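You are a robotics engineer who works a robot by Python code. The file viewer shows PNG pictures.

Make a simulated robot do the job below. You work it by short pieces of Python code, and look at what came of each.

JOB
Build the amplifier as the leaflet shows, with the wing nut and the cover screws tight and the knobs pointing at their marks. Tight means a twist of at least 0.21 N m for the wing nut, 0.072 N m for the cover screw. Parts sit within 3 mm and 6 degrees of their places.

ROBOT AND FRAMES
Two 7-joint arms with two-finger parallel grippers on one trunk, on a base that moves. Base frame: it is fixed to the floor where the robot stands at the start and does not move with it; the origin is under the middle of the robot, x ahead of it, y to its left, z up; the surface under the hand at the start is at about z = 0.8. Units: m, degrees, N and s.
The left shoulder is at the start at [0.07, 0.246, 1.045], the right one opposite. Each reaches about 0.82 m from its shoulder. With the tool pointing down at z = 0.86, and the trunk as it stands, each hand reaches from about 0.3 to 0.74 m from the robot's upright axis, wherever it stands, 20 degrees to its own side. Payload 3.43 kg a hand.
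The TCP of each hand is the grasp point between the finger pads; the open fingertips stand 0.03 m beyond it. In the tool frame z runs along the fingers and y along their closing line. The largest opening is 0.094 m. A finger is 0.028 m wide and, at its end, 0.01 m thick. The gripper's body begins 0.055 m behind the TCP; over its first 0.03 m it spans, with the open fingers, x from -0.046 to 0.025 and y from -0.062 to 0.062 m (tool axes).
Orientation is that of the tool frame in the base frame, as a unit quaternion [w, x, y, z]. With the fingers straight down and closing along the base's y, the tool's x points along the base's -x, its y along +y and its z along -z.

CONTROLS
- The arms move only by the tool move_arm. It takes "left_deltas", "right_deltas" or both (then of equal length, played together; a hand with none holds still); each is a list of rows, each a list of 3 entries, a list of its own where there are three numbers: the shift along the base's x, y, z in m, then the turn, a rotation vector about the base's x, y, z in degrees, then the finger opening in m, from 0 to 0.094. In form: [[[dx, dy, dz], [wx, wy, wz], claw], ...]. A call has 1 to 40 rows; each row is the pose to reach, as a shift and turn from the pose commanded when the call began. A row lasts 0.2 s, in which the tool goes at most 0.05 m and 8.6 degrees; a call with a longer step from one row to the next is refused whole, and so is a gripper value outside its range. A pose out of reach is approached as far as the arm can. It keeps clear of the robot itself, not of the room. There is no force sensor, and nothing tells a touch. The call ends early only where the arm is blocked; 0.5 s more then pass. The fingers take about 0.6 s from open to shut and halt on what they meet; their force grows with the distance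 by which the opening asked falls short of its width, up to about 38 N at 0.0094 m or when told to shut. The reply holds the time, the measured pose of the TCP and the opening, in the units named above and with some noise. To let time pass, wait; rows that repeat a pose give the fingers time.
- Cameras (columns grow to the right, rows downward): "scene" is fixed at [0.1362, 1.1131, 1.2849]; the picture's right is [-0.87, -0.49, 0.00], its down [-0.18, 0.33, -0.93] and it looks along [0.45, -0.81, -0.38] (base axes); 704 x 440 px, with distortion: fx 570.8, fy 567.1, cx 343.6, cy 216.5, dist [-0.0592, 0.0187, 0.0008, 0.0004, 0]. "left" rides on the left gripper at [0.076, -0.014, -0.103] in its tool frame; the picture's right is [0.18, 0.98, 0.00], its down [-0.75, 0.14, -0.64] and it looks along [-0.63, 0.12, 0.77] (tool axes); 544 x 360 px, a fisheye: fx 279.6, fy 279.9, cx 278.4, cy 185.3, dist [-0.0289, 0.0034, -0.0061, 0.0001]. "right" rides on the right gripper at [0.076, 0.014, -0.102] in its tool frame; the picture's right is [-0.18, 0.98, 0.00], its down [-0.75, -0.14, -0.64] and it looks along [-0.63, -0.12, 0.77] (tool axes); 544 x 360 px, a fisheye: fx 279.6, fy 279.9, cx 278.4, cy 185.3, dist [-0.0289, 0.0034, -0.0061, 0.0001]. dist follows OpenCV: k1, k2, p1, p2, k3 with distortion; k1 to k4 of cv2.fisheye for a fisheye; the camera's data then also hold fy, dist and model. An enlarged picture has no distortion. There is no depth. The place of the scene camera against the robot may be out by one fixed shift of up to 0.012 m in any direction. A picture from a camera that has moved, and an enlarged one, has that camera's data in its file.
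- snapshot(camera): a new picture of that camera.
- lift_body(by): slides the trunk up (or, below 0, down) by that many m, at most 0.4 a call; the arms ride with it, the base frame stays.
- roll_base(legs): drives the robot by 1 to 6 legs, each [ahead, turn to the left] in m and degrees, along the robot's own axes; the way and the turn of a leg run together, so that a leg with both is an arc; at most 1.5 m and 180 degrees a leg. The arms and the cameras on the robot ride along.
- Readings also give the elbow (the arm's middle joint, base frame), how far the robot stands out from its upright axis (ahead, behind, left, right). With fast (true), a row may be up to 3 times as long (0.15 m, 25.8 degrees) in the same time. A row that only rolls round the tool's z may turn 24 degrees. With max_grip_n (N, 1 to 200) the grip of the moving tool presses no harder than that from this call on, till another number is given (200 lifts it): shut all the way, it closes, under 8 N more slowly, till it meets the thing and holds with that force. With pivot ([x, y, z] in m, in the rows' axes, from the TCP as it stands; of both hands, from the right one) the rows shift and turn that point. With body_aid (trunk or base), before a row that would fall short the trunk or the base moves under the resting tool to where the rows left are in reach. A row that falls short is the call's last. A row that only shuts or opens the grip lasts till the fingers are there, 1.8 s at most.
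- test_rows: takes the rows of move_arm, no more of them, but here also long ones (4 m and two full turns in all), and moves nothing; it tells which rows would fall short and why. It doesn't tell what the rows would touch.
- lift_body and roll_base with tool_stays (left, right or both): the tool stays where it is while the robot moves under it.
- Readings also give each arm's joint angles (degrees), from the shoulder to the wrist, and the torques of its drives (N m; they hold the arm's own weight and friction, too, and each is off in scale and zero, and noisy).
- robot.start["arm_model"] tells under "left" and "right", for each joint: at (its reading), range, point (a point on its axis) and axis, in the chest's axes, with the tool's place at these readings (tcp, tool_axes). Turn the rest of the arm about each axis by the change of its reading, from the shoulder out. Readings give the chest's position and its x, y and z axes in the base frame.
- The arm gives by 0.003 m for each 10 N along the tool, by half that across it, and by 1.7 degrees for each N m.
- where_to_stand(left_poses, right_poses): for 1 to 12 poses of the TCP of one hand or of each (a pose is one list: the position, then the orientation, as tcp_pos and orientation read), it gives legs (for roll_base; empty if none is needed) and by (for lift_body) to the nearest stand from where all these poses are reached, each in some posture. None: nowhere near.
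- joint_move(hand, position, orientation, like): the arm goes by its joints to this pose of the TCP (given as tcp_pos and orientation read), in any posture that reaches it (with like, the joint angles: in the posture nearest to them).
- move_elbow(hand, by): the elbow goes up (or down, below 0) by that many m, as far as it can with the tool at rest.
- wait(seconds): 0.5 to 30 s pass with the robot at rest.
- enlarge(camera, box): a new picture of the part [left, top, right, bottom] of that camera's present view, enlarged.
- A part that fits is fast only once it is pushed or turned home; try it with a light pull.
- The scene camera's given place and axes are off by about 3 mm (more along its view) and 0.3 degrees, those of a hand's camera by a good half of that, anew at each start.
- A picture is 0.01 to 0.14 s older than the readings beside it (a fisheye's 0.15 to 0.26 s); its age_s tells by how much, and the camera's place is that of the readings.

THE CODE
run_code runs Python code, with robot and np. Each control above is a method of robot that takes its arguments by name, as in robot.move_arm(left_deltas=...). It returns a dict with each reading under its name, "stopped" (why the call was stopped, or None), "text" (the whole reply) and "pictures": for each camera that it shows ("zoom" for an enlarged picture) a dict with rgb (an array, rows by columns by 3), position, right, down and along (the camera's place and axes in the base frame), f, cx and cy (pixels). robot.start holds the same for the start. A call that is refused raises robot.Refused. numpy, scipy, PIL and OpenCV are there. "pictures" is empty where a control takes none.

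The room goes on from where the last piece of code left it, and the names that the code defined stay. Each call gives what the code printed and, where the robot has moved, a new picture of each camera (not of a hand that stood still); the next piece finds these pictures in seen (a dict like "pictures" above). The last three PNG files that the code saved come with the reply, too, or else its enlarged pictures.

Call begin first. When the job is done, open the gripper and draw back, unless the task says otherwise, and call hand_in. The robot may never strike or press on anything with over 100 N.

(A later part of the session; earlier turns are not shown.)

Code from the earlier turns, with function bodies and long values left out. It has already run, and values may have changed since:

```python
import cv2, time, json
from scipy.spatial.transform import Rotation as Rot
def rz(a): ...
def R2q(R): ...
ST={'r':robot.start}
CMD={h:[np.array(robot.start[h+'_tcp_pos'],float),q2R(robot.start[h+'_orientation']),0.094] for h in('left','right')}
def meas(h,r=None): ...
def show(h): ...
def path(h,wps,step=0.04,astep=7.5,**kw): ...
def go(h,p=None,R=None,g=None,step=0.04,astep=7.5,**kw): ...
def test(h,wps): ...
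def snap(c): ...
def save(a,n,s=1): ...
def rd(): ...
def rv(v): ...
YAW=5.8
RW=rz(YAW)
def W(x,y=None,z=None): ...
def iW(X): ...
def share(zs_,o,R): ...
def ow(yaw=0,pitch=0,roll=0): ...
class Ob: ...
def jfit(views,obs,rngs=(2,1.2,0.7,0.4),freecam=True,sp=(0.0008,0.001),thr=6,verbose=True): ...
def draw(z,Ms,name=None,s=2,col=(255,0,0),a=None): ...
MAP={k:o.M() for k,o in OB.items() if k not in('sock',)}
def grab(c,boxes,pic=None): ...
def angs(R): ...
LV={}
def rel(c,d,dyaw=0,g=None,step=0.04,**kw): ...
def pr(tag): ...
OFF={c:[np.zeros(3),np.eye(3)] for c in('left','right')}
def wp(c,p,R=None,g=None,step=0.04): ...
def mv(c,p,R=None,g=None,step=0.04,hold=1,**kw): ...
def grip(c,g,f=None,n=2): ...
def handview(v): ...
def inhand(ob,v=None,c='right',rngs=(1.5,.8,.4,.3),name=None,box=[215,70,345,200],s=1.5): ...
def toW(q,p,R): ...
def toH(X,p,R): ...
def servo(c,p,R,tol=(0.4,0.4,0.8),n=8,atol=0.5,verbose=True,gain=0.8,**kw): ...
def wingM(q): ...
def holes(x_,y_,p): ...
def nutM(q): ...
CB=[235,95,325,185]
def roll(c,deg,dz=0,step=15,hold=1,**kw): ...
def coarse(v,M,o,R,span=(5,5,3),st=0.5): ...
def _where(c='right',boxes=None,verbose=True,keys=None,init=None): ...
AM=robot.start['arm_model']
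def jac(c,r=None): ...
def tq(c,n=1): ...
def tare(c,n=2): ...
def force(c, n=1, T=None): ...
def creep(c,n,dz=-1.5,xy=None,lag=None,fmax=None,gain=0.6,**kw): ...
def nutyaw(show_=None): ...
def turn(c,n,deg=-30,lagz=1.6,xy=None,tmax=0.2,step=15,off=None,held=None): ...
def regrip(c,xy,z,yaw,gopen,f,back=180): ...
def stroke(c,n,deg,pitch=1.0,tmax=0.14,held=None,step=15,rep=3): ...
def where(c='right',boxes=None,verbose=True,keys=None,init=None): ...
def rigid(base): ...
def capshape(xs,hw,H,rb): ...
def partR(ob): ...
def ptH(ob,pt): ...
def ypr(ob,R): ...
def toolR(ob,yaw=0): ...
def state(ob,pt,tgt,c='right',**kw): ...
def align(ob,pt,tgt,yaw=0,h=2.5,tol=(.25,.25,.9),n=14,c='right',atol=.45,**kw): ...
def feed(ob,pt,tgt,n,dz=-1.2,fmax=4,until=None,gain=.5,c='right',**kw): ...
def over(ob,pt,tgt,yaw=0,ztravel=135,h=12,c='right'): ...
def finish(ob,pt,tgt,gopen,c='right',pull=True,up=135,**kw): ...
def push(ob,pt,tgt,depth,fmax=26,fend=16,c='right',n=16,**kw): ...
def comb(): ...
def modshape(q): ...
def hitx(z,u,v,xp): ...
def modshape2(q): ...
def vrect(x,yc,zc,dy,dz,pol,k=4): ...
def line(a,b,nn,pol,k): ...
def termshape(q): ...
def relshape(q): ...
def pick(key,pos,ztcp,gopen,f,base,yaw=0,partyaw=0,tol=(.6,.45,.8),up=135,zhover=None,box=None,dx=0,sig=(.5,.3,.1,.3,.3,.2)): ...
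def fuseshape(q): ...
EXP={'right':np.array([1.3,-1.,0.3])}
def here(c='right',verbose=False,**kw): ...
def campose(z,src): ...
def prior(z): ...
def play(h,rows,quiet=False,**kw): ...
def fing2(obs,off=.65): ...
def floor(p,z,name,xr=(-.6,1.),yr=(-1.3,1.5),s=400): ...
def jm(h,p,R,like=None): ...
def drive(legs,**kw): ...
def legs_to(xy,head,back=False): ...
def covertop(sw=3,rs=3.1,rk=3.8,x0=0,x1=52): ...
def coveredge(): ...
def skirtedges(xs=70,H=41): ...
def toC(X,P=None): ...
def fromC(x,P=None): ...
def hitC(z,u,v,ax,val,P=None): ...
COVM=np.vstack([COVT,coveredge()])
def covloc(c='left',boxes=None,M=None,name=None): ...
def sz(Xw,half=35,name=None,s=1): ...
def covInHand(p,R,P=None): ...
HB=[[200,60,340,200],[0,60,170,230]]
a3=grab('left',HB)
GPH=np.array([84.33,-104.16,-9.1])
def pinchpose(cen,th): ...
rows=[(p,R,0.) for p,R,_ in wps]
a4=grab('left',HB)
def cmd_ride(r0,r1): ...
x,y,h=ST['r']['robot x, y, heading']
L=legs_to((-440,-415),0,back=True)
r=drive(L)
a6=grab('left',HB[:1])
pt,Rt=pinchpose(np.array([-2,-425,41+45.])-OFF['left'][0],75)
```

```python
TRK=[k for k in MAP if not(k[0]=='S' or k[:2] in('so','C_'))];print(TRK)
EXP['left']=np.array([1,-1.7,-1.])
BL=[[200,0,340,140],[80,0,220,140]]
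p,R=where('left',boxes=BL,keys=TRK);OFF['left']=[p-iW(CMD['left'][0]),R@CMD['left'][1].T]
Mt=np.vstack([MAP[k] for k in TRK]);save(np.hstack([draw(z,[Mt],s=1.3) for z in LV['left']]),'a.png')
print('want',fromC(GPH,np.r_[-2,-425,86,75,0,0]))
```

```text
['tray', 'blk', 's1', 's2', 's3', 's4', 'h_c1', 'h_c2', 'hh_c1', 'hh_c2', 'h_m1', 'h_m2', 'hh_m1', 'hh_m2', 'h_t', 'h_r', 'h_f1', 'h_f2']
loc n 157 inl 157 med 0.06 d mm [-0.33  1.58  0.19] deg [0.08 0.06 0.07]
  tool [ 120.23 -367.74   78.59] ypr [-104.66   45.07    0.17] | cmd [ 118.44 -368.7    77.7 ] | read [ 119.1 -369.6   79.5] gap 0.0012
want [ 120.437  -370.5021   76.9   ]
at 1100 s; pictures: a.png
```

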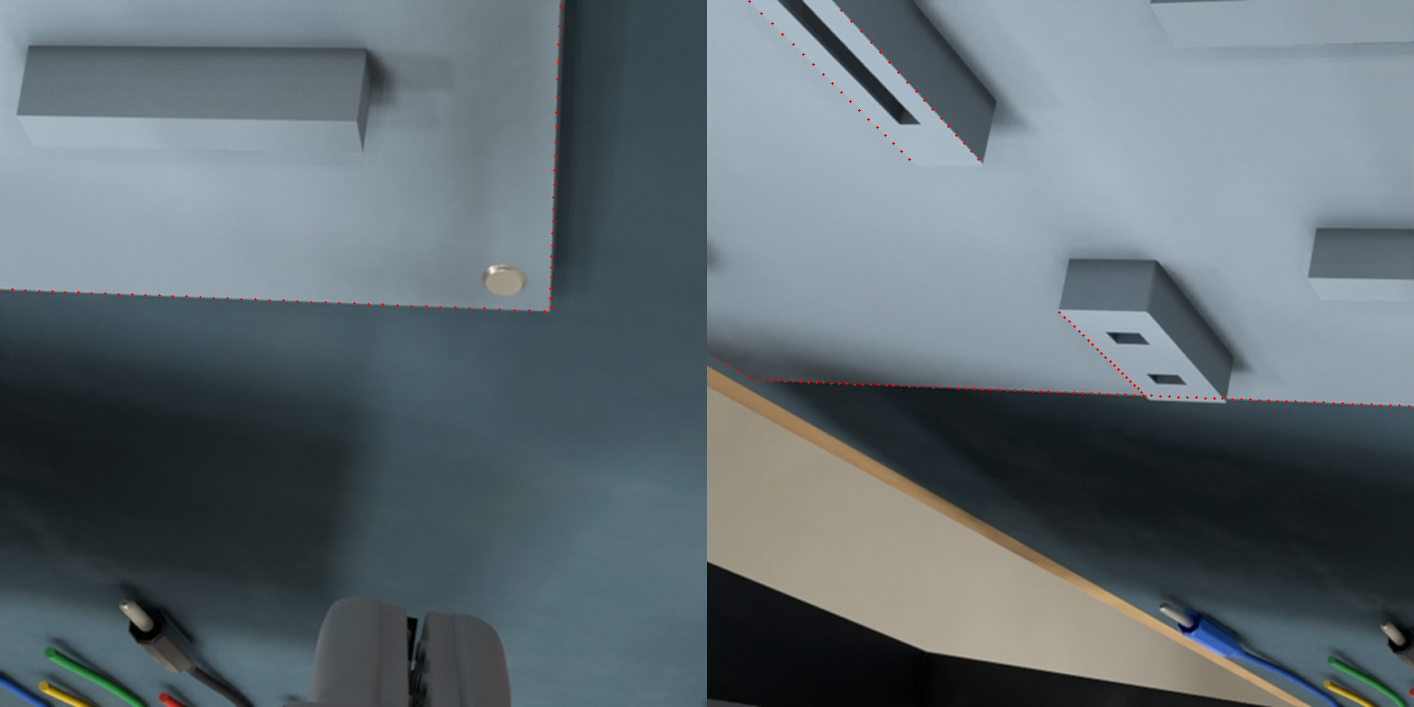

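```python
import inspect
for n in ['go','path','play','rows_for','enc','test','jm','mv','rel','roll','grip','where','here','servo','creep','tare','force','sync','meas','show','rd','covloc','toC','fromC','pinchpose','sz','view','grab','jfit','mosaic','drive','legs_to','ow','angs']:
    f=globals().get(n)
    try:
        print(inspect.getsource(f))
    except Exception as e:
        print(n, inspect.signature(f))
r=rd()
show()
```

```text
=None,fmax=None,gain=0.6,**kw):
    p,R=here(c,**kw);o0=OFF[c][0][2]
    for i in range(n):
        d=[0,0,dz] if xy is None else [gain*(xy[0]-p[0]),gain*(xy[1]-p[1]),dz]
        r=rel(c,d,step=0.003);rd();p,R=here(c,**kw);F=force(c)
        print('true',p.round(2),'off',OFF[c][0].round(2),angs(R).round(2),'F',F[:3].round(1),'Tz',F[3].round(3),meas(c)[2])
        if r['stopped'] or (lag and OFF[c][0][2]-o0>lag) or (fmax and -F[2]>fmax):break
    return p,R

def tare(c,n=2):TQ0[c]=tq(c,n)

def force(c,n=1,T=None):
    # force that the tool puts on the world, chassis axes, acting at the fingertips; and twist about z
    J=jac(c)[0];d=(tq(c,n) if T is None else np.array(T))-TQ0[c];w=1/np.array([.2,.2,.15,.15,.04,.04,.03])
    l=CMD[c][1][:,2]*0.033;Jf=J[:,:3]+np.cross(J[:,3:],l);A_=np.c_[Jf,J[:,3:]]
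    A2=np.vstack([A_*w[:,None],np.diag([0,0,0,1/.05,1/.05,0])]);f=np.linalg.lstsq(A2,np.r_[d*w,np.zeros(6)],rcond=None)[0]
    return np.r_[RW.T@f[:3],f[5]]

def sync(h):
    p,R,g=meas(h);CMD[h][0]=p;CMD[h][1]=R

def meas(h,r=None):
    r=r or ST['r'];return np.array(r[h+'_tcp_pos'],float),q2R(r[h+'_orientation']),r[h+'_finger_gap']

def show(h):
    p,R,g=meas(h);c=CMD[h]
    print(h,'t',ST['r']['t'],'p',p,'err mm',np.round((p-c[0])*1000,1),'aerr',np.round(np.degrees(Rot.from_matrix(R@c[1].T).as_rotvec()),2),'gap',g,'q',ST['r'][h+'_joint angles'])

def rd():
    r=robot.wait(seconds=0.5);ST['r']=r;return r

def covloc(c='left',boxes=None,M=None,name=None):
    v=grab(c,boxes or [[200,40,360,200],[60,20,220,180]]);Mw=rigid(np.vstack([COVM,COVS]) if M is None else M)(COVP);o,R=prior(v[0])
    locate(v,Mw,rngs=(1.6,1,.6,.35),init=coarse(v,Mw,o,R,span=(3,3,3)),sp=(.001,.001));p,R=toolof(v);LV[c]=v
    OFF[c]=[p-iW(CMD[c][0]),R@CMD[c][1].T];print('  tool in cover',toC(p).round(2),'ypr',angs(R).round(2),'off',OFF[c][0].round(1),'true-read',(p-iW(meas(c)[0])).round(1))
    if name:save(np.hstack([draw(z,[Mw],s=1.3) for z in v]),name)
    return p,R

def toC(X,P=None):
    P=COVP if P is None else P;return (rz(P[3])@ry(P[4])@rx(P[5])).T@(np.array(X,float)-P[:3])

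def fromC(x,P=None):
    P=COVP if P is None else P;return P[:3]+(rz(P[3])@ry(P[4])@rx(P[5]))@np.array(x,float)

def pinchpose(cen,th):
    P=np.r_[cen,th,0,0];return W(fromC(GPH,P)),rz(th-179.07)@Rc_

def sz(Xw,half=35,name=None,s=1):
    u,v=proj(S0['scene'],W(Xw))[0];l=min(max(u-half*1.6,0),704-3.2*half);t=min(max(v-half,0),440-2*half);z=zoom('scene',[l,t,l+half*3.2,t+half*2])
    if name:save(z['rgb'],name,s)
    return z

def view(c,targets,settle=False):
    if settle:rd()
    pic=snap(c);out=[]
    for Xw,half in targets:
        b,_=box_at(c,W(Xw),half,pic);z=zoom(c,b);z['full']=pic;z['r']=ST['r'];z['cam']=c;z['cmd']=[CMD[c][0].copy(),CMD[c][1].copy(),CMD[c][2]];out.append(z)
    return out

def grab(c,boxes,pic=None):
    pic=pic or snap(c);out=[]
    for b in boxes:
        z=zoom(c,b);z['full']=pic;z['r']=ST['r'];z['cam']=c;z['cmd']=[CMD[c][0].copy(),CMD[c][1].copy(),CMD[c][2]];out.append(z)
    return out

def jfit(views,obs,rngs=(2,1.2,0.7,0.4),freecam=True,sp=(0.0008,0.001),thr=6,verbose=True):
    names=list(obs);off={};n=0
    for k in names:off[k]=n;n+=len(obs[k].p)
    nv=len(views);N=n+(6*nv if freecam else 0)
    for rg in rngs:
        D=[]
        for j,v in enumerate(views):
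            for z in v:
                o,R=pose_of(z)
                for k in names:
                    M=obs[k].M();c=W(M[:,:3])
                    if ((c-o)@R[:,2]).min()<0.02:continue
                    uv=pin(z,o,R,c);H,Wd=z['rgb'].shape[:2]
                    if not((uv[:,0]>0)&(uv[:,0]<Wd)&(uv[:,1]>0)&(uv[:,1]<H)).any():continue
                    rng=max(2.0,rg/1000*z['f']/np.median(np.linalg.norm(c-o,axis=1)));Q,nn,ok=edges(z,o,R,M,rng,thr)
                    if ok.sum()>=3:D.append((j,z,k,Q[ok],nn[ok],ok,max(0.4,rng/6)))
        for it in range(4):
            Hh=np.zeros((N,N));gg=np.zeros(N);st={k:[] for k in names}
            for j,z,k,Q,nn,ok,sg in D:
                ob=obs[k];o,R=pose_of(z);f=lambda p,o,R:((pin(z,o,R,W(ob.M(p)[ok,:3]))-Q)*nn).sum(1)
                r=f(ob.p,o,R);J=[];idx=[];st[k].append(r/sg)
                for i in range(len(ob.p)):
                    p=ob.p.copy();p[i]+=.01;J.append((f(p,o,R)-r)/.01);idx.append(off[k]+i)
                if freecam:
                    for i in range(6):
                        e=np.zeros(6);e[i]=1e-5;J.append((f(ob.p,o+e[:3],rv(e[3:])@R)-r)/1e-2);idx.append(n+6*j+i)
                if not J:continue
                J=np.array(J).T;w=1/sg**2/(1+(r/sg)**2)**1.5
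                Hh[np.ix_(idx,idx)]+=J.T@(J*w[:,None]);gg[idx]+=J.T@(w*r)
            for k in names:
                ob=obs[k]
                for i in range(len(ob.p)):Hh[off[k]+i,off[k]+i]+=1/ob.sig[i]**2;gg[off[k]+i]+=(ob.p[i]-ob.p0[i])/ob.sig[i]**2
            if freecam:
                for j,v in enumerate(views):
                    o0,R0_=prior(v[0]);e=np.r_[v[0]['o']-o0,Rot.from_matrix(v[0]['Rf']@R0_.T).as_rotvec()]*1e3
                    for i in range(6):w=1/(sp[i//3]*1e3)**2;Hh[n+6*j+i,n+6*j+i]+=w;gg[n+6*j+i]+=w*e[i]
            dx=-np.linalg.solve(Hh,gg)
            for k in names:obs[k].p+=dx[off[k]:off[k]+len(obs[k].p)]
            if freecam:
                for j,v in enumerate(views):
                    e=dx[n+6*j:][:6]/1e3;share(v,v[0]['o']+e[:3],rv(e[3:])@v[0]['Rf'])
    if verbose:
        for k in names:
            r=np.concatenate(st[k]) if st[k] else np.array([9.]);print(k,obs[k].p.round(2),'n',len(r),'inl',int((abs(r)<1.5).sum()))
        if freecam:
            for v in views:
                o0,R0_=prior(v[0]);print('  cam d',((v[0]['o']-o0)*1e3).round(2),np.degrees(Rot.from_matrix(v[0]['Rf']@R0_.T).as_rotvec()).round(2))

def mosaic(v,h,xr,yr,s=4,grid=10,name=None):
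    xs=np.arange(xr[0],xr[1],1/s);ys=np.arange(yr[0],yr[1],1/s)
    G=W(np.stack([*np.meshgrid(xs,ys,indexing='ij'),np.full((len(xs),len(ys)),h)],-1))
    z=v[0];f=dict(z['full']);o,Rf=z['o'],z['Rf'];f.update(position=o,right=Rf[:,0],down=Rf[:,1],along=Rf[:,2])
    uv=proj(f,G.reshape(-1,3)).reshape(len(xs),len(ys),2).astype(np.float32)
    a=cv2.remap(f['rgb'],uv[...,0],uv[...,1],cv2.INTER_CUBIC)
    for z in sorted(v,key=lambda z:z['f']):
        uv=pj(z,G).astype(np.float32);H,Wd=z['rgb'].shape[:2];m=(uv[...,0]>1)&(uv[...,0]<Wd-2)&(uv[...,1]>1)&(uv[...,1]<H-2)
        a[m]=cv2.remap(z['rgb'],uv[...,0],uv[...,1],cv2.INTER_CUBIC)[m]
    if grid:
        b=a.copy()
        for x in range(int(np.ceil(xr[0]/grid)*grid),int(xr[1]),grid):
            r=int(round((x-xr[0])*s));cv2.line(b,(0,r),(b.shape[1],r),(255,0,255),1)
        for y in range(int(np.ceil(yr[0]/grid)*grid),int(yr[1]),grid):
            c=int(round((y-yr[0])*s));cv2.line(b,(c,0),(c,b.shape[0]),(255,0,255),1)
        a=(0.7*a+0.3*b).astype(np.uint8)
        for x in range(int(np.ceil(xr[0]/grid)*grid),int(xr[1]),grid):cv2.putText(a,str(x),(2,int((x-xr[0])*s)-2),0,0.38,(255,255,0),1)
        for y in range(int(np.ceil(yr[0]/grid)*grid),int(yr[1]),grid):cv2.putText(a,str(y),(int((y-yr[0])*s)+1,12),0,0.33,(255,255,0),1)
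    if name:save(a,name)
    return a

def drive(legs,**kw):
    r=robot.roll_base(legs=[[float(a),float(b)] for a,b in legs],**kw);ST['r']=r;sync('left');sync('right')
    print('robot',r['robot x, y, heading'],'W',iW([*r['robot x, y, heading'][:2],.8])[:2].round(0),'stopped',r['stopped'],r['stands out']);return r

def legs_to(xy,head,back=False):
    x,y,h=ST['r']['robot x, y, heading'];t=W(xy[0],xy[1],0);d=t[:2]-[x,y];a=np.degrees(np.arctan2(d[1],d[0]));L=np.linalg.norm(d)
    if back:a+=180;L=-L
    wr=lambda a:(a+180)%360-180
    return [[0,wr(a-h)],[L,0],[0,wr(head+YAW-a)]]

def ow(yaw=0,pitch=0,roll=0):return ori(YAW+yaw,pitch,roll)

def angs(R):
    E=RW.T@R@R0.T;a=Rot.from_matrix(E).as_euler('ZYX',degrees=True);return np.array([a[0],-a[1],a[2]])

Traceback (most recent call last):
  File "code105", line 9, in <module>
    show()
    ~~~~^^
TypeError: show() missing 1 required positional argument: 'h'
at 1101 s; pictures: scene
```

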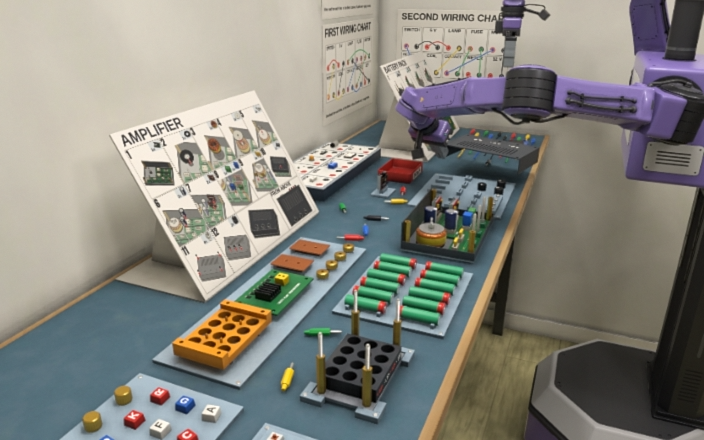

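```python
show('left');show('right');print(list(MAP.keys()));print(BL,CB,GPH,OFF)
```

```text
left t 1100.6 p [ 0.6231 -0.2581  0.8795] err mm [ 0.8 -0.9  1.8] aerr [0.02 0.   0.18] gap 0.0012 q [101.4, 29.5, 65.4, 73.2, -7.6, -73.1, -63.3]
right t 1100.6 p [ 0.5495 -0.6008  1.0907] err mm [0.  0.1 0. ] aerr [0.11 0.01 0.  ] gap 0.0935 q [169.5, -19.4, -21.3, 99.0, 50.3, -94.3, -3.6]
['tray', 'blk', 's1', 's2', 's3', 's4', 'Sc1', 'Sm1', 'St', 'Sr', 'Sfa', 'Sfb', 'soFR', 'soFL', 'soBR', 'soBL', 'C_w1', 'C_tr1', 'C_e1', 'C_e2', 'C_e3', 'C_e4', 'C_shR', 'C_shM', 'C_shL', 'h_c1', 'h_c2', 'C_cap2', 'hh_c1', 'hh_c2', 'C_cap1', 'h_m1', 'h_m2', 'hh_m1', 'hh_m2', 'h_t', 'h_r', 'h_f1', 'h_f2', 'C_m1', 'C_m2', 'C_rimO', 'C_rimI', 'C_back']
[[200, 0, 340, 140], [80, 0, 220, 140]] [235, 95, 325, 185] [  84.33 -104.16   -9.1 ] {'left': [array([1.7885, 0.9574, 0.8914]), array([[ 1.    , -0.0051,  0.0022],
       [ 0.0051,  1.    , -0.0014],
       [-0.0022,  0.0014,  1.    ]])], 'right': [array([ 2.6011, -2.7031,  1.575 ]), array([[ 1.    ,  0.0043,  0.0021],
       [-0.0043,  1.    ,  0.0013],
       [-0.0021, -0.0013,  1.    ]])]}
at 1101 s; pictures: none, as the robot has not moved
```

```python
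c='left'
kwL=dict(boxes=BL,keys=TRK)
p,R=here(c,verbose=True,**kwL);print(p,angs(R))
mv(c,[120.4,-370.5,48],None,step=0.008);rd()
p,R=here(c,verbose=True,**kwL);print(p,angs(R),meas(c)[2])
tare(c,3)
sz([0,-425,20],45,'a.png')
v=LV[c];save(v[0]['full']['rgb'],'b.png',2)
```

```text
loc n 162 inl 162 med 0.08 d mm [-0.27  1.7   0.33] deg [0.08 0.06 0.07]
  tool [ 120.32 -367.63   78.62] ypr [-104.65   45.06    0.17] | cmd [ 118.44 -368.7    77.7 ] | read [ 119.2 -369.6   79.5] gap 0.0012
LOC doubtful [0.2 3.7 0.1]
loc n 49 inl 49 med 0.08 d mm [-0.15 -0.02  0.4 ] deg [0.06 0.   0.06]
  tool [ 120.26 -369.36   78.72] ypr [-104.72   45.07    0.25] | cmd [ 118.44 -368.7    77.7 ] | read [ 119.2 -369.6   79.5] gap 0.0012
[ 120.2581 -369.3566   78.7176] [-104.7167   45.0699    0.2523]
loc n 182 inl 177 med 0.12 d mm [ 0.24  0.98 -0.13] deg [0.08 0.01 0.01]
  tool [ 120.13 -368.55   46.84] ypr [-104.65   44.97    0.14] | cmd [ 118.58 -369.85   46.98] | read [ 118.9 -369.6   47.9] gap 0.0012
[ 120.1328 -368.5462   46.8391] [-104.6505   44.965     0.1391] 0.0012
at 1103 s; pictures: scene, left, a.png, b.png
```

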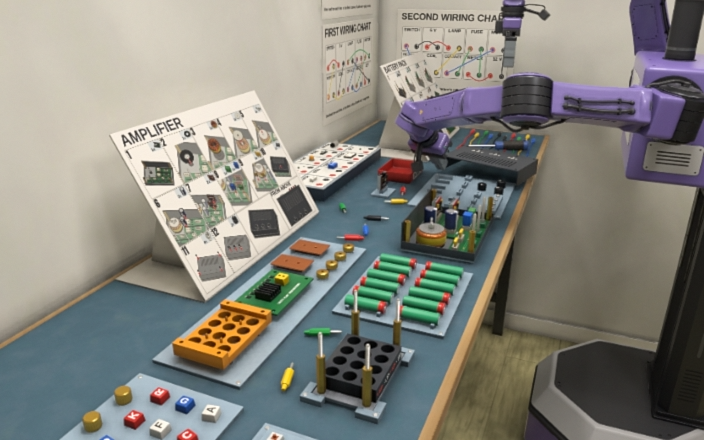

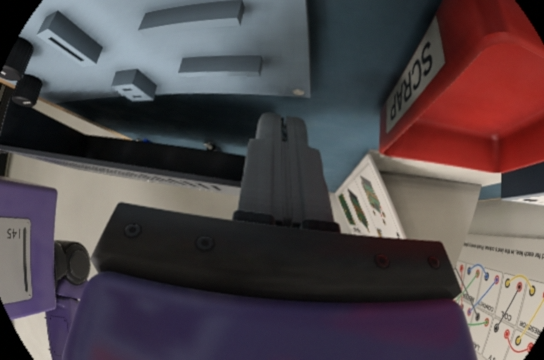

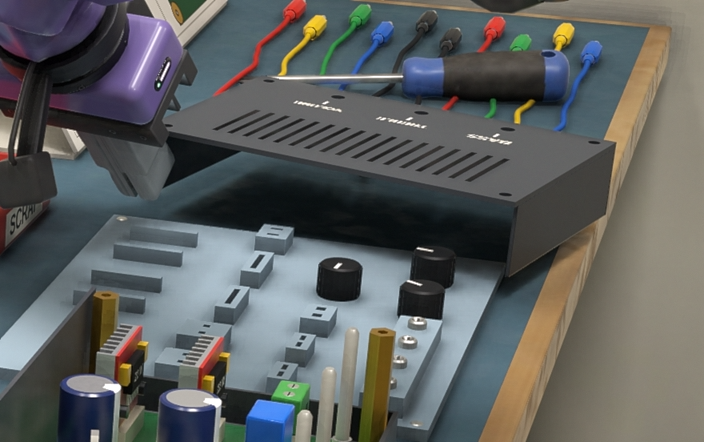

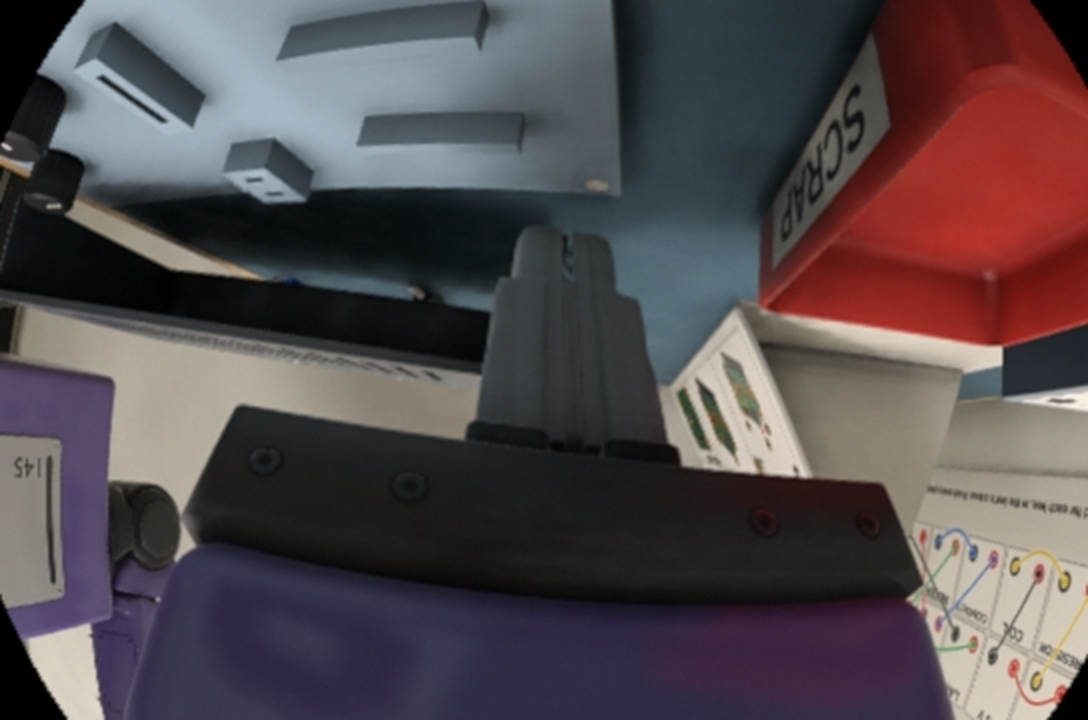

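```python
mv(c,[120.4,-370.5,40],None,step=0.004);rd()
p,R=here(c,verbose=True,**kwL);print(force(c,2).round(1))
for i in range(6):
    rel(c,[0,0,-1.5],step=.003);rd();p,R=here(c,**kwL);F=force(c,2);print(p.round(2),OFF[c][0].round(2),angs(R).round(2),F.round(2))
    if F[2]<-4:break
sz([0,-425,20],45,'a.png')
v=LV[c];save(v[0]['full']['rgb'],'b.png',2)
```

```text
loc n 162 inl 160 med 0.13 d mm [0.41 1.76 0.84] deg [ 0.28 -0.06  0.14]
  tool [ 120.24 -371.48   41.13] ypr [-104.66   44.93    0.12] | cmd [ 118.85 -371.8    40.14] | read [ 119.1 -371.8   41.6] gap 0.0012
[-0.3  0.4  0.3  0. ]
[ 120.6  -371.81   39.01] [ 1.75 -0.01  0.37] [-104.63   44.93    0.12] [-0.22  0.29 -0.04  0.03]
[ 119.95 -372.17   36.94] [ 1.1  -0.37 -0.21] [-104.62   44.98    0.14] [-0.36  0.51  0.17  0.07]
[ 120.81 -371.56   35.85] [1.96 0.24 0.2 ] [-104.59   44.93    0.1 ] [-0.12  0.1  -0.14  0.02]
[ 120.51 -371.99   33.89] [ 1.66 -0.19 -0.25] [-104.5    45.04   -0.04] [-0.15 -0.01 -0.76 -0.03]
[ 119.7  -373.05   33.13] [ 0.86 -1.25  0.49] [-104.47   45.21   -0.05] [-1.68  0.27 -5.31 -0.03]
at 1113 s; pictures: scene, left, a.png, b.png
```

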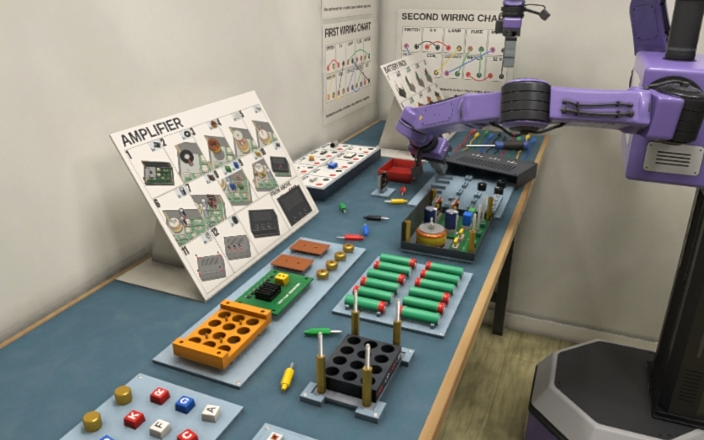

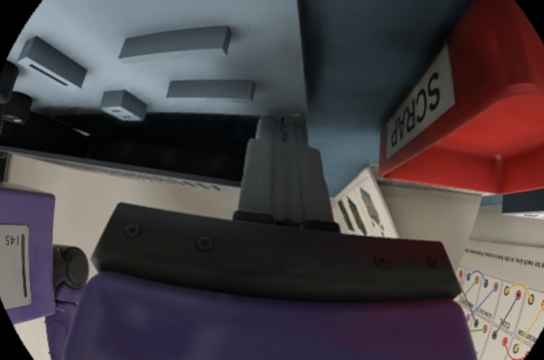

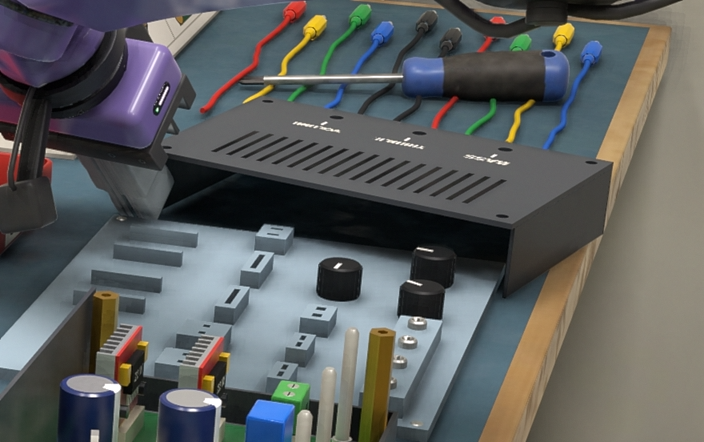

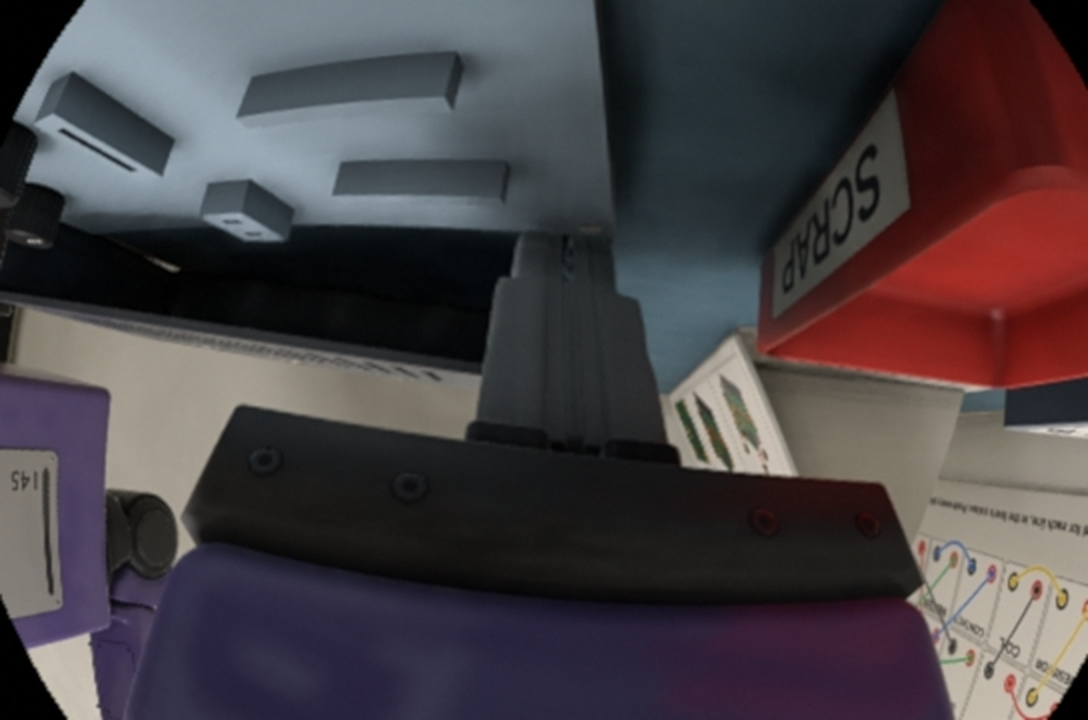

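```python
rel(c,[0,0,1.0],step=.003)
grip(c,0.008,None,3);rd()
print(force(c,2).round(1))
ax=RW.T@CMD[c][1][:,2];print(ax)
rel(c,-ax*8,step=0.004);rd();print(force(c,2).round(1))
rel(c,-ax*42,step=0.01);rd();print(force(c,2).round(1))
rel(c,[0,0,60],step=0.02);rd()
sz([0,-425,20],45,'a.png')
```

```text
gap 0.0082
[ 1.3  1.7 -5.1 -0.3]
[-0.1783 -0.6859 -0.7055]
[ 1.7 -0.6 -3.9 -0.3]
[ 2.3 -0.3 -3.3 -0.4]
at 1122 s; pictures: scene, left, a.png
```

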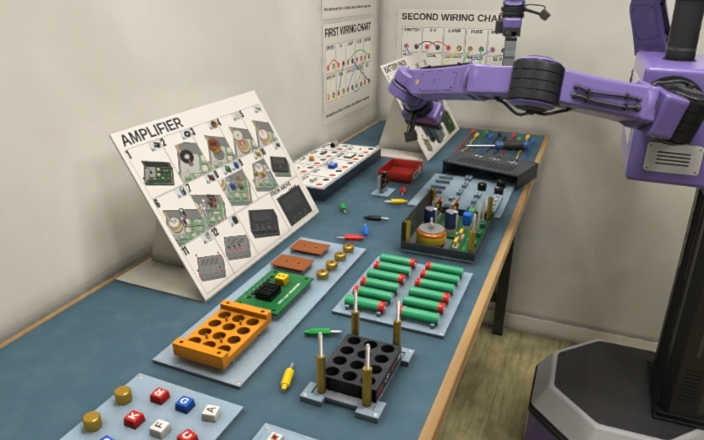

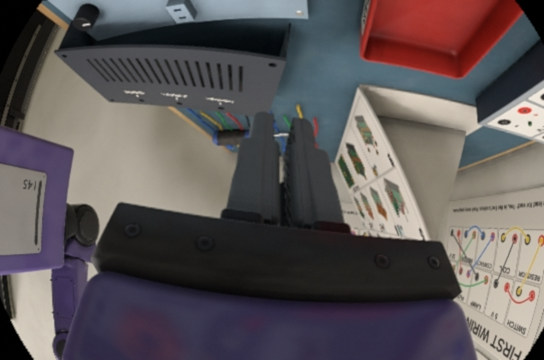

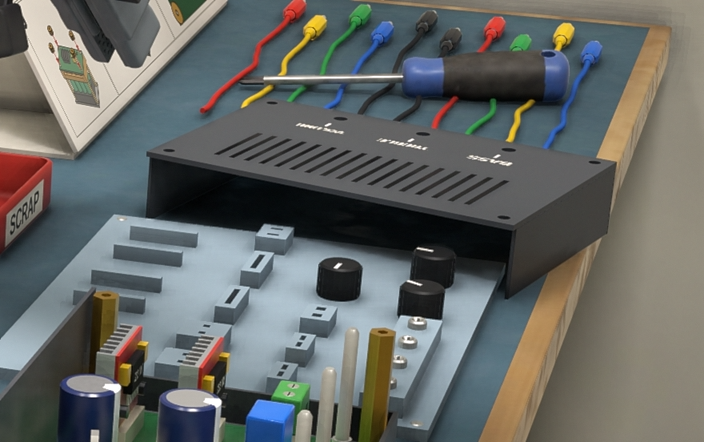

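```python
am=robot.start['arm_model']
for h in ['left','right']:
    print(h,[ (j['range']) for j in (am[h]['joints'] if 'joints' in am[h] else [])] or am[h].keys())
print(ST['r']['text'])
COVP=np.array([-2,-427,41.1,75.4,0,0.])
def sq(cen,th,d=119,z=-5,x=0):
    P=np.r_[cen,th,0,0]
    return (W(fromC([x,d,z],P)),ow(th-90)),(W(fromC([x,-d,z],P)),ow(th+90))
def pl(pr):return [float(x) for x in pr[0]]+R2q(pr[1])
seq=[([-2,-427,41],75),([-2,-427,130],75),([0,-330,130],37),([0,-200,135],0),([0,0,135],0),([0,0,64],0)]
L=[pl(sq(*s)[0]) for s in seq];Rr=[pl(sq(*s)[1]) for s in seq]
r=robot.where_to_stand(left_poses=L,right_poses=Rr);print(r['text'])
r=robot.where_to_stand(left_poses=L[:4],right_poses=Rr[:4]);print(r['text'])
```

```text
left dict_keys(['at', 'range', 'point', 'axis', 'slides', 'tcp', 'tool_axes'])
right dict_keys(['at', 'range', 'point', 'axis', 'slides', 'tcp', 'tool_axes'])
t: 1122.2
left_tcp_pos: [0.629, -0.2257, 0.9297]
left_orientation: [0.251, 0.703, 0.598, -0.292]
left_finger_gap: 0.0083
left_joint angles: [105.6, 32.0, 66.4, 70.9, -3.1, -82.2, -59.8]
left_joint torques: [16.49, -1.23, 7.63, -2.22, 0.53, 0.03, 0.05]
left_elbow: [0.342, 0.0397, 1.1085]
right_tcp_pos: [0.5491, -0.6011, 1.0907]
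right_orientation: [0.0, -0.128, 0.992, -0.001]
right_finger_gap: 0.0935
right_joint angles: [169.6, -19.3, -21.3, 99.0, 50.3, -94.3, -3.6]
right_joint torques: [10.57, 2.33, -4.09, -6.99, -0.07, -0.05, 0.0]
right_elbow: [0.2241, -0.5121, 1.3175]
trunk travel left (down, up): [-0.632, 0.208]
robot x, y, heading: [0.0682, -0.3659, 6.0]
stands out: [0.674, 0.272, 0.454, 0.347]
chest position: [0.0629, -0.3699, 1.0512]
chest axes: [[0.9941, 0.1085, -0.0002], [-0.1085, 0.9941, 0.0], [0.0001, 0.0, 1.0]]
legs: [[0.0, 63.4], [0.1677, 0.0], [0.0, -63.4]]
by: 0.0
legs: [[0.0, 15.0]]
by: 0.0
at 1122 s; pictures: scene
```

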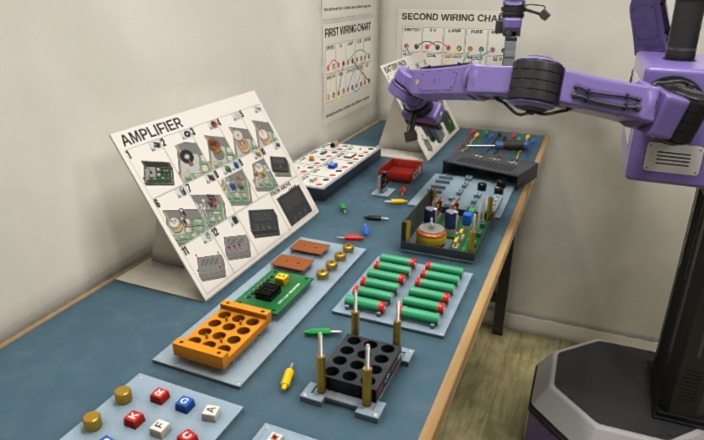

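```python
def fkc(c,qd):
    m=AM[c];q=np.radians(np.array(qd)-m['at']);R=np.eye(3);t=np.zeros(3);P=[];Ax=[]
    for i in range(7):
        a=R@np.array(m['axis'][i]);a/=np.linalg.norm(a);p=R@np.array(m['point'][i])+t;P.append(p);Ax.append(a)
        Ri=rv(a*q[i]);R=Ri@R;t=Ri@(t-p)+p
    return R@np.array(m['tcp'])+t,R@np.array(m['tool_axes']).T,np.array(P),np.array(Ax)
RG=np.array(AM['left']['range'])
def chest(b):  # b: Wx,Wy,heading(W),chest z
    C=rz(b[2]+YAW);o=W(b[0],b[1],0)+C@np.array([-0.0057,-0.003,0]);o[2]=b[3];return o,C
def ikc(c,p,R,q0,b,n=60):
    o,C=chest(b);pc=C.T@(p-o);Rc=C.T@R;q=np.array(q0,float)
    for it in range(n):
        t,Q,P,Ax=fkc(c,q);e=np.r_[pc-t,0.3*Rot.from_matrix(Rc@Q.T).as_rotvec()]
        J=np.vstack([np.cross(Ax,t-P).T,0.3*Ax.T]);Ji=J.T@np.linalg.inv(J@J.T+1e-4*np.eye(6))
        g=np.exp(-(q-RG[:,0])/12)-np.exp(-(RG[:,1]-q)/12)
        dq=np.degrees(Ji@e)+(np.eye(7)-Ji@J)@g*8*(it<n-12);dq*=min(1,15/max(1e-9,abs(dq).max()));q=np.clip(q+dq,RG[:,0],RG[:,1])
    t,Q,P,Ax=fkc(c,q);err=np.linalg.norm(pc-t)*1e3+np.degrees(np.linalg.norm(Rot.from_matrix(Rc@Q.T).as_rotvec()))
    return q,err,np.minimum(q-RG[:,0],RG[:,1]-q).min(),iW(np.array([o+C@x for x in P]))
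seq=[([-2,-427,41],75),([-2,-427,130],75),([0,-380,130],56),([0,-330,130],37),([0,-270,130],18),([0,-200,135],0),([0,0,135],0),([0,0,64],0)]
for b in [(-444,-270,0,1.051),(-444,-300,0,1.2),(-400,-270,0,1.15),(-444,-421,15,1.15)]:
    print('base',b)
    for k,h in enumerate(['left','right']):
        q=[130,20,40,90,0,-100,30] if k==0 else [130,10,-30,90,30,-85,-150]
        for s in seq:
            q,e,m,P=ikc(h,*sq(*s)[k],q,b);print(' ',h,q.round(0),round(e,1),round(m),'elbow',P[3].round(0),'wrist',P[5].round(0))
```

```text
base (-444, -270, 0, 1.051)
  left [121.  -9.  65.  98. -41. -70.  97.] 0.0 14 elbow [-131. -100.  383.] wrist [-117. -396.  226.]
  left [121.  -3.  77.  97. -34. -88. 103.] 0.0 20 elbow [-130.  -70.  393.] wrist [-117. -396.  315.]
  left [116.  14.  80. 110. -39. -94.  86.] 0.0 34 elbow [-118.   17.  371.] wrist [ -99. -314.  315.]
  left [ 111.   30.   81.  117.  -42. -101.   63.] 0.0 27 elbow [-131.   94.  342.] wrist [ -72. -235.  315.]
  left [ 107.   44.   83.  118.  -42. -108.   36.] 0.0 26 elbow [-161.  155.  314.] wrist [ -37. -157.  315.]
  left [ 105.   55.   85.  114.  -42. -114.    7.] 0.0 30 elbow [-194.  192.  297.] wrist [ -0. -81. 320.]
  left [ 105.   80.   85.  109.  -43. -122.  -19.] 0.0 35 elbow [-303.  254.  269.] wrist [ -0. 119. 320.]
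  left [  98.   81.   81.  110.  -55. -108.  -27.] 0.0 34 elbow [-307.  255.  257.] wrist [ -0. 119. 249.]
  right [ 133.    3.   13.   86.   -1.  -57. -133.] 0.0 26 elbow [-147. -529.  426.] wrist [ 113. -458.  226.]
  right [ 139.   13.   23.   85.   -7.  -73. -120.] 0.0 31 elbow [-173. -572.  449.] wrist [ 113. -458.  315.]
  right [140.  15.  26.  89. -11. -73. -97.] 0.0 30 elbow [-177. -581.  451.] wrist [  99. -446.  315.]
  right [142.  17.  31.  95. -16. -72. -71.] 0.0 28 elbow [-185. -589.  456.] wrist [  72. -425.  315.]
  right [142.  17.  38. 101. -20. -72. -42.] 0.0 28 elbow [-187. -588.  458.] wrist [  37. -383.  315.]
  right [139.  14.  48. 103. -23. -74. -11.] 0.0 31 elbow [-178. -570.  454.] wrist [  -0. -319.  320.]
  right [114. -13.  73.  66. -29. -97.  12.] 0.0 10 elbow [-124. -429.  357.] wrist [  -0. -119.  320.]
  right [100. -11.  78.  68. -46. -97.  16.] 0.0 12 elbow [-104. -435.  293.] wrist [  -0. -119.  249.]
base (-444, -300, 0, 1.2)
  left [ 96.  -7.  57.  96. -69. -65. 103.] 0.0 16 elbow [ -96. -118.  413.] wrist [-117. -396.  226.]
  left [ 99.   0.  70. 103. -62. -81. 108.] 0.0 23 elbow [-92. -84. 436.] wrist [-117. -396.  315.]
  left [ 97.  18.  70. 114. -67. -84.  86.] 0.0 30 elbow [-96.   4. 424.] wrist [ -99. -314.  315.]
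  left [ 95.  34.  70. 120. -69. -87.  58.] 0.0 24 elbow [-124.   82.  413.] wrist [ -72. -235.  315.]
  left [ 94.  48.  72. 120. -69. -89.  26.] 0.0 24 elbow [-166.  140.  404.] wrist [ -37. -157.  315.]
  left [ 93.  58.  74. 115. -68. -91.  -6.] 0.0 29 elbow [-203.  174.  400.] wrist [ -0. -81. 320.]
  left [ 93.  82.  74. 106. -66. -92. -38.] 0.0 38 elbow [-309.  226.  395.] wrist [ -0. 119. 320.]
  left [ 86.  77.  70. 101. -73. -79. -43.] 0.0 43 elbow [-291.  220.  384.] wrist [ -0. 119. 249.]
  right [ 111.   -2.   13.   75.   -8.  -43. -132.] 0.0 21 elbow [ -99. -533.  475.] wrist [ 113. -458.  226.]
  right [ 122.    7.   23.   83.  -18.  -54. -121.] 0.0 30 elbow [-119. -574.  528.] wrist [ 113. -458.  315.]
  right [122.   8.  25.  86. -22. -53. -97.] 0.0 31 elbow [-122. -577.  532.] wrist [  99. -446.  315.]
  right [124.   8.  27.  92. -27. -51. -72.] 0.0 31 elbow [-126. -575.  541.] wrist [  72. -425.  315.]
  right [125.   6.  32.  98. -32. -50. -42.] 0.0 29 elbow [-128. -563.  546.] wrist [  37. -383.  315.]
  right [123.   3.  42.  99. -39. -54.  -9.] 0.0 26 elbow [-123. -543.  537.] wrist [  -0. -319.  320.]
  right [ 88. -19.  77.  56. -57. -94.  13.] 0.0 4 elbow [-116. -428.  383.] wrist [  -0. -119.  320.]
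  right [ 72. -21.  84.  49. -75. -95.  10.] 0.0 2 elbow [-133. -420.  317.] wrist [  -0. -119.  249.]
base (-400, -270, 0, 1.15)
  left [100. -11.  64. 100. -64. -71. 112.] 0.0 12 elbow [ -59. -108.  387.] wrist [-117. -396.  226.]
  left [103.  -5.  77. 104. -55. -87. 117.] 0.0 18 elbow [-55. -79. 406.] wrist [-117. -396.  315.]
  left [ 99.  13.  78. 118. -60. -92.  97.] 0.0 26 elbow [-50.  10. 390.] wrist [ -99. -313.  315.]
  left [ 96.  31.  78. 126. -62. -96.  71.] 0.0 18 elbow [-73.  96. 374.] wrist [ -72. -235.  315.]
  left [ 94.  47.  80. 128. -62. -99.  40.] 0.0 16 elbow [-118.  166.  359.] wrist [ -37. -157.  315.]
  left [  92.   60.   82.  125.  -61. -102.    7.] 0.0 19 elbow [-165.  209.  353.] wrist [ -0. -81. 320.]
  left [  92.   89.   83.  120.  -60. -103.  -27.] 0.0 24 elbow [-302.  262.  347.] wrist [ -0. 119. 320.]
  left [ 86.  87.  77. 117. -72. -89. -33.] 0.0 27 elbow [-290.  261.  340.] wrist [ -0. 119. 249.]
  right [ 125.    2.   11.   94.   -9.  -38. -134.] 0.0 25 elbow [ -82. -522.  492.] wrist [ 113. -458.  226.]
  right [ 136.   12.   19.   98.  -17.  -52. -122.] 0.0 34 elbow [-116. -568.  535.] wrist [ 113. -458.  315.]
  right [137.  12.  21. 102. -20. -51. -99.] 0.0 33 elbow [-120. -570.  538.] wrist [  99. -446.  315.]
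  right [139.  12.  23. 107. -24. -49. -74.] 0.0 31 elbow [-126. -567.  546.] wrist [  72. -425.  315.]
  right [139.  10.  29. 112. -28. -48. -45.] 0.0 31 elbow [-129. -555.  551.] wrist [  37. -383.  315.]
  right [137.   7.  40. 114. -33. -51. -11.] 0.0 30 elbow [-122. -535.  546.] wrist [  -0. -319.  320.]
  right [106. -12.  70.  78. -44. -85.  18.] 0.0 11 elbow [ -66. -434.  417.] wrist [  -0. -119.  320.]
  right [ 87. -10.  76.  75. -62. -90.  22.] 0.0 13 elbow [ -57. -440.  330.] wrist [  -0. -119.  249.]
base (-444, -421, 15, 1.15)
  left [112.  -5.  53. 108. -61. -57.  85.] 0.0 18 elbow [-170. -145.  442.] wrist [-117. -396.  226.]
  left [115.   5.  66. 112. -52. -73.  88.] 0.0 28 elbow [-185. -103.  463.] wrist [-117. -396.  315.]
  left [111.  22.  66. 117. -57. -80.  63.] 0.0 27 elbow [-210.  -21.  437.] wrist [ -99. -314.  315.]
  left [107.  36.  67. 116. -58. -86.  34.] 0.0 28 elbow [-247.   35.  411.] wrist [ -72. -235.  315.]
  left [103.  45.  70. 110. -58. -92.   3.] 0.0 34 elbow [-277.   65.  390.] wrist [ -37. -157.  315.]
  left [ 99.  48.  74.  98. -56. -96. -28.] 0.0 46 elbow [-291.   76.  376.] wrist [ -0. -81. 320.]
  left [ 96.  58.  75.  75. -54. -99. -58.] 0.0 65 elbow [-332.   99.  363.] wrist [ -0. 119. 320.]
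  left [ 89.  56.  74.  72. -59. -88. -63.] 0.0 70 elbow [-323.   94.  339.] wrist [ -0. 119. 249.]
  right [ 123.   -2.    9.   90.   -0.  -40. -124.] 0.0 21 elbow [ -73. -562.  485.] wrist [ 113. -458.  226.]
  right [ 134.    7.   17.   94.  -11.  -53. -111.] 0.0 30 elbow [ -92. -613.  531.] wrist [ 113. -458.  315.]
  right [134.   9.  20.  96. -15. -53. -87.] 0.0 32 elbow [ -92. -618.  532.] wrist [  99. -446.  315.]
  right [135.   8.  25. 100. -20. -52. -60.] 0.0 31 elbow [ -95. -617.  535.] wrist [  72. -425.  315.]
  right [134.   7.  32. 102. -25. -53. -30.] 0.0 30 elbow [ -94. -604.  532.] wrist [  37. -383.  315.]
  right [128.   3.  43.  98. -30. -60.   2.] 0.0 26 elbow [ -86. -580.  514.] wrist [  -0. -319.  320.]
  right [  90.  -23.   81.   34.  -50. -102.   16.] 34.8 0 elbow [-107. -444.  346.] wrist [  26. -137.  320.]
  right [ 78. -23.  87.  28. -67. -99.  12.] 64.5 0 elbow [-113. -445.  297.] wrist [  44. -153.  242.]
at 1122 s; pictures: none, as the robot has not moved
```

```python
c='left'
rel(c,[0,0,50]);
q,e,m,P=ikc('left',W(10,-400,170),ow(-15),[112,5,66,112,-52,-73,88],(-444,-421,0,1.051));print(q,e,m)
test(c,[(W(10,-400,170),ow(-15),0.08)])
```

```text
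[123.0666  20.7234  70.5778  96.2717 -30.1095 -97.5478  82.5589] 3.014395389828124e-13 43.723381992982866
every row is in reach
at 1123 s; pictures: scene, left
```

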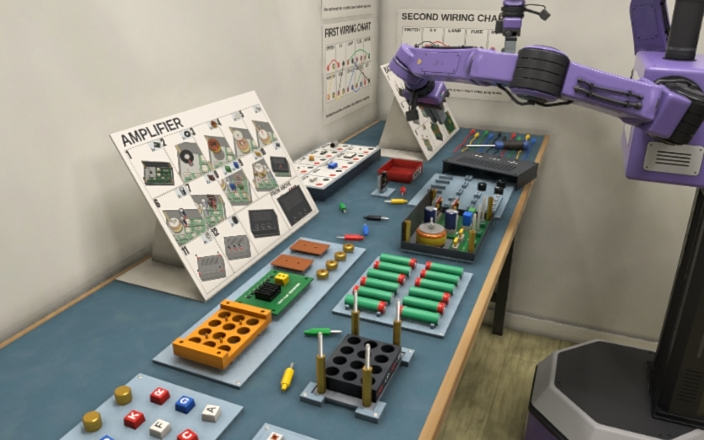

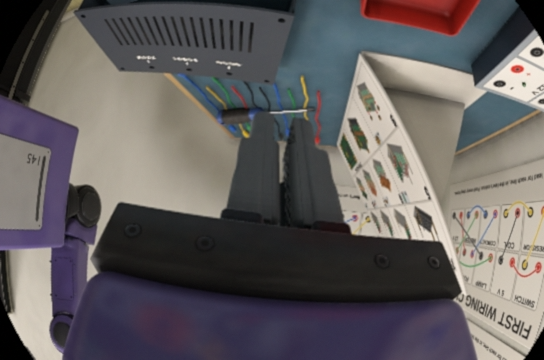

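```python
go(c,W(0,-390,130),ow(-15),0.08);rd()
pic=snap(c);save(pic['rgb'],'a.png',2)
```

```text
left t 1126.4 p [ 0.5078 -0.2891  0.9303] err mm [1.2 1.3 0.3] aerr [ 0.11 -0.01  0.02] gap 0.08 q [149.5, 0.0, 36.4, 101.5, -4.0, -64.6, 47.3]
at 1127 s; pictures: scene, left, a.png
```

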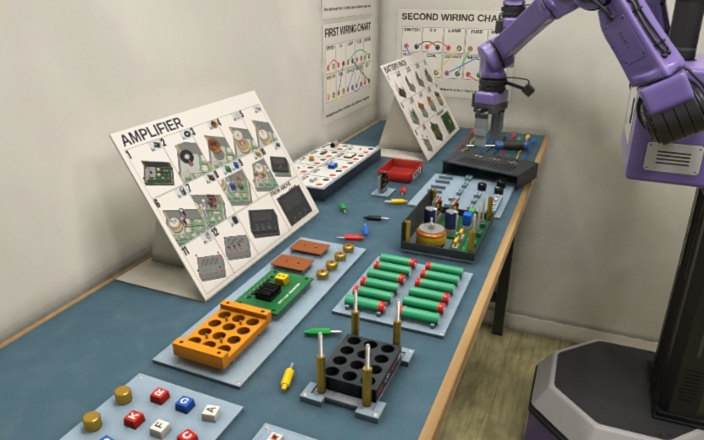

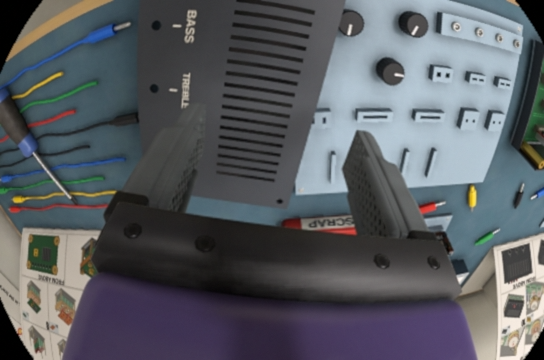

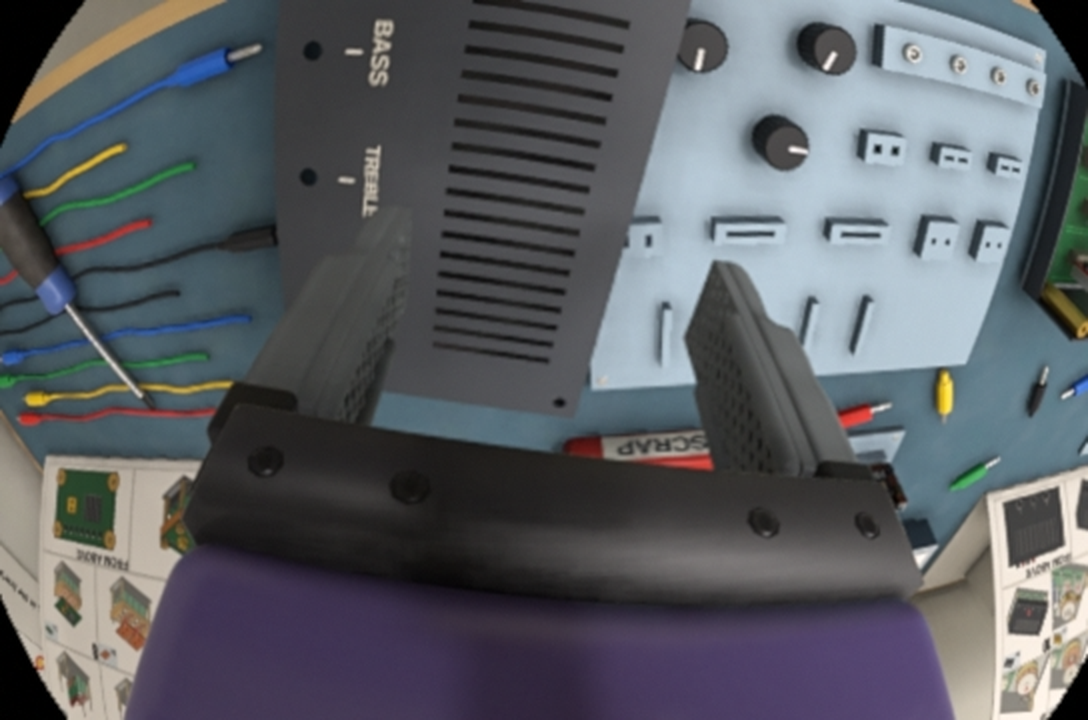

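```python
p,R=here(c,verbose=True,boxes=[[300,60,440,200],[400,0,544,150]],keys=TRK)
v=LV[c];v2=grab(c,[[120,0,300,140],[200,80,340,220]]);share(v2,v[0]['o'],v[0]['Rf'])
ob=Ob(rigid(COVM),COVP.copy(),(3,3,.3,1.5,.2,.2));jfit([v2],{'cov':ob},freecam=False,rngs=(4,2.5,1.2,.7,.4))
save(np.hstack([cv2.resize(draw(z,[ob.M()],s=1.3),(700,600)) for z in v2]),'a.png')
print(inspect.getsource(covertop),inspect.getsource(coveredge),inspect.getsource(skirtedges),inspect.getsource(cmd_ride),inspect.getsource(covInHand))
```

```text
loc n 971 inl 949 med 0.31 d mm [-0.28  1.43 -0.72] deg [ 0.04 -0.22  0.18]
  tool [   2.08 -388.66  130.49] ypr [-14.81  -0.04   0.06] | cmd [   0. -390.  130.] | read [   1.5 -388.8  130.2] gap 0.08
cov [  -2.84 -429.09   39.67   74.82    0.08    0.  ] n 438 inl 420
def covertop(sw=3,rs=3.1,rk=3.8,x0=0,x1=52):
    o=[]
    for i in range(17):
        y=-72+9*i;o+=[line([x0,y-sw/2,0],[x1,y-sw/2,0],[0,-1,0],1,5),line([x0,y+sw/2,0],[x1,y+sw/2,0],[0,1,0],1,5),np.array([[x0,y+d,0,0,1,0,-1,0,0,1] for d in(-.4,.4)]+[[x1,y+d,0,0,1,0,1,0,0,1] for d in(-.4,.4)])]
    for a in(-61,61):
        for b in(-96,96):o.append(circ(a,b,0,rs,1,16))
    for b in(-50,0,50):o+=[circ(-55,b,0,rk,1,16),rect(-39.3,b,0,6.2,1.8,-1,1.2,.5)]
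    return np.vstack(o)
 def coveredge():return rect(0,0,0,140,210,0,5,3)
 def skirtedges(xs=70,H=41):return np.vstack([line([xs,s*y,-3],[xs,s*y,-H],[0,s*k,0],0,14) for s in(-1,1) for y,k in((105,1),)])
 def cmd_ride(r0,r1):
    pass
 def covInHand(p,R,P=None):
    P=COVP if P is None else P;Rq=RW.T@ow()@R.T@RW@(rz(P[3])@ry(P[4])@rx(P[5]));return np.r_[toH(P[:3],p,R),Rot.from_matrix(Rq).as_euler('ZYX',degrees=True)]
at 1127 s; pictures: a.png
```

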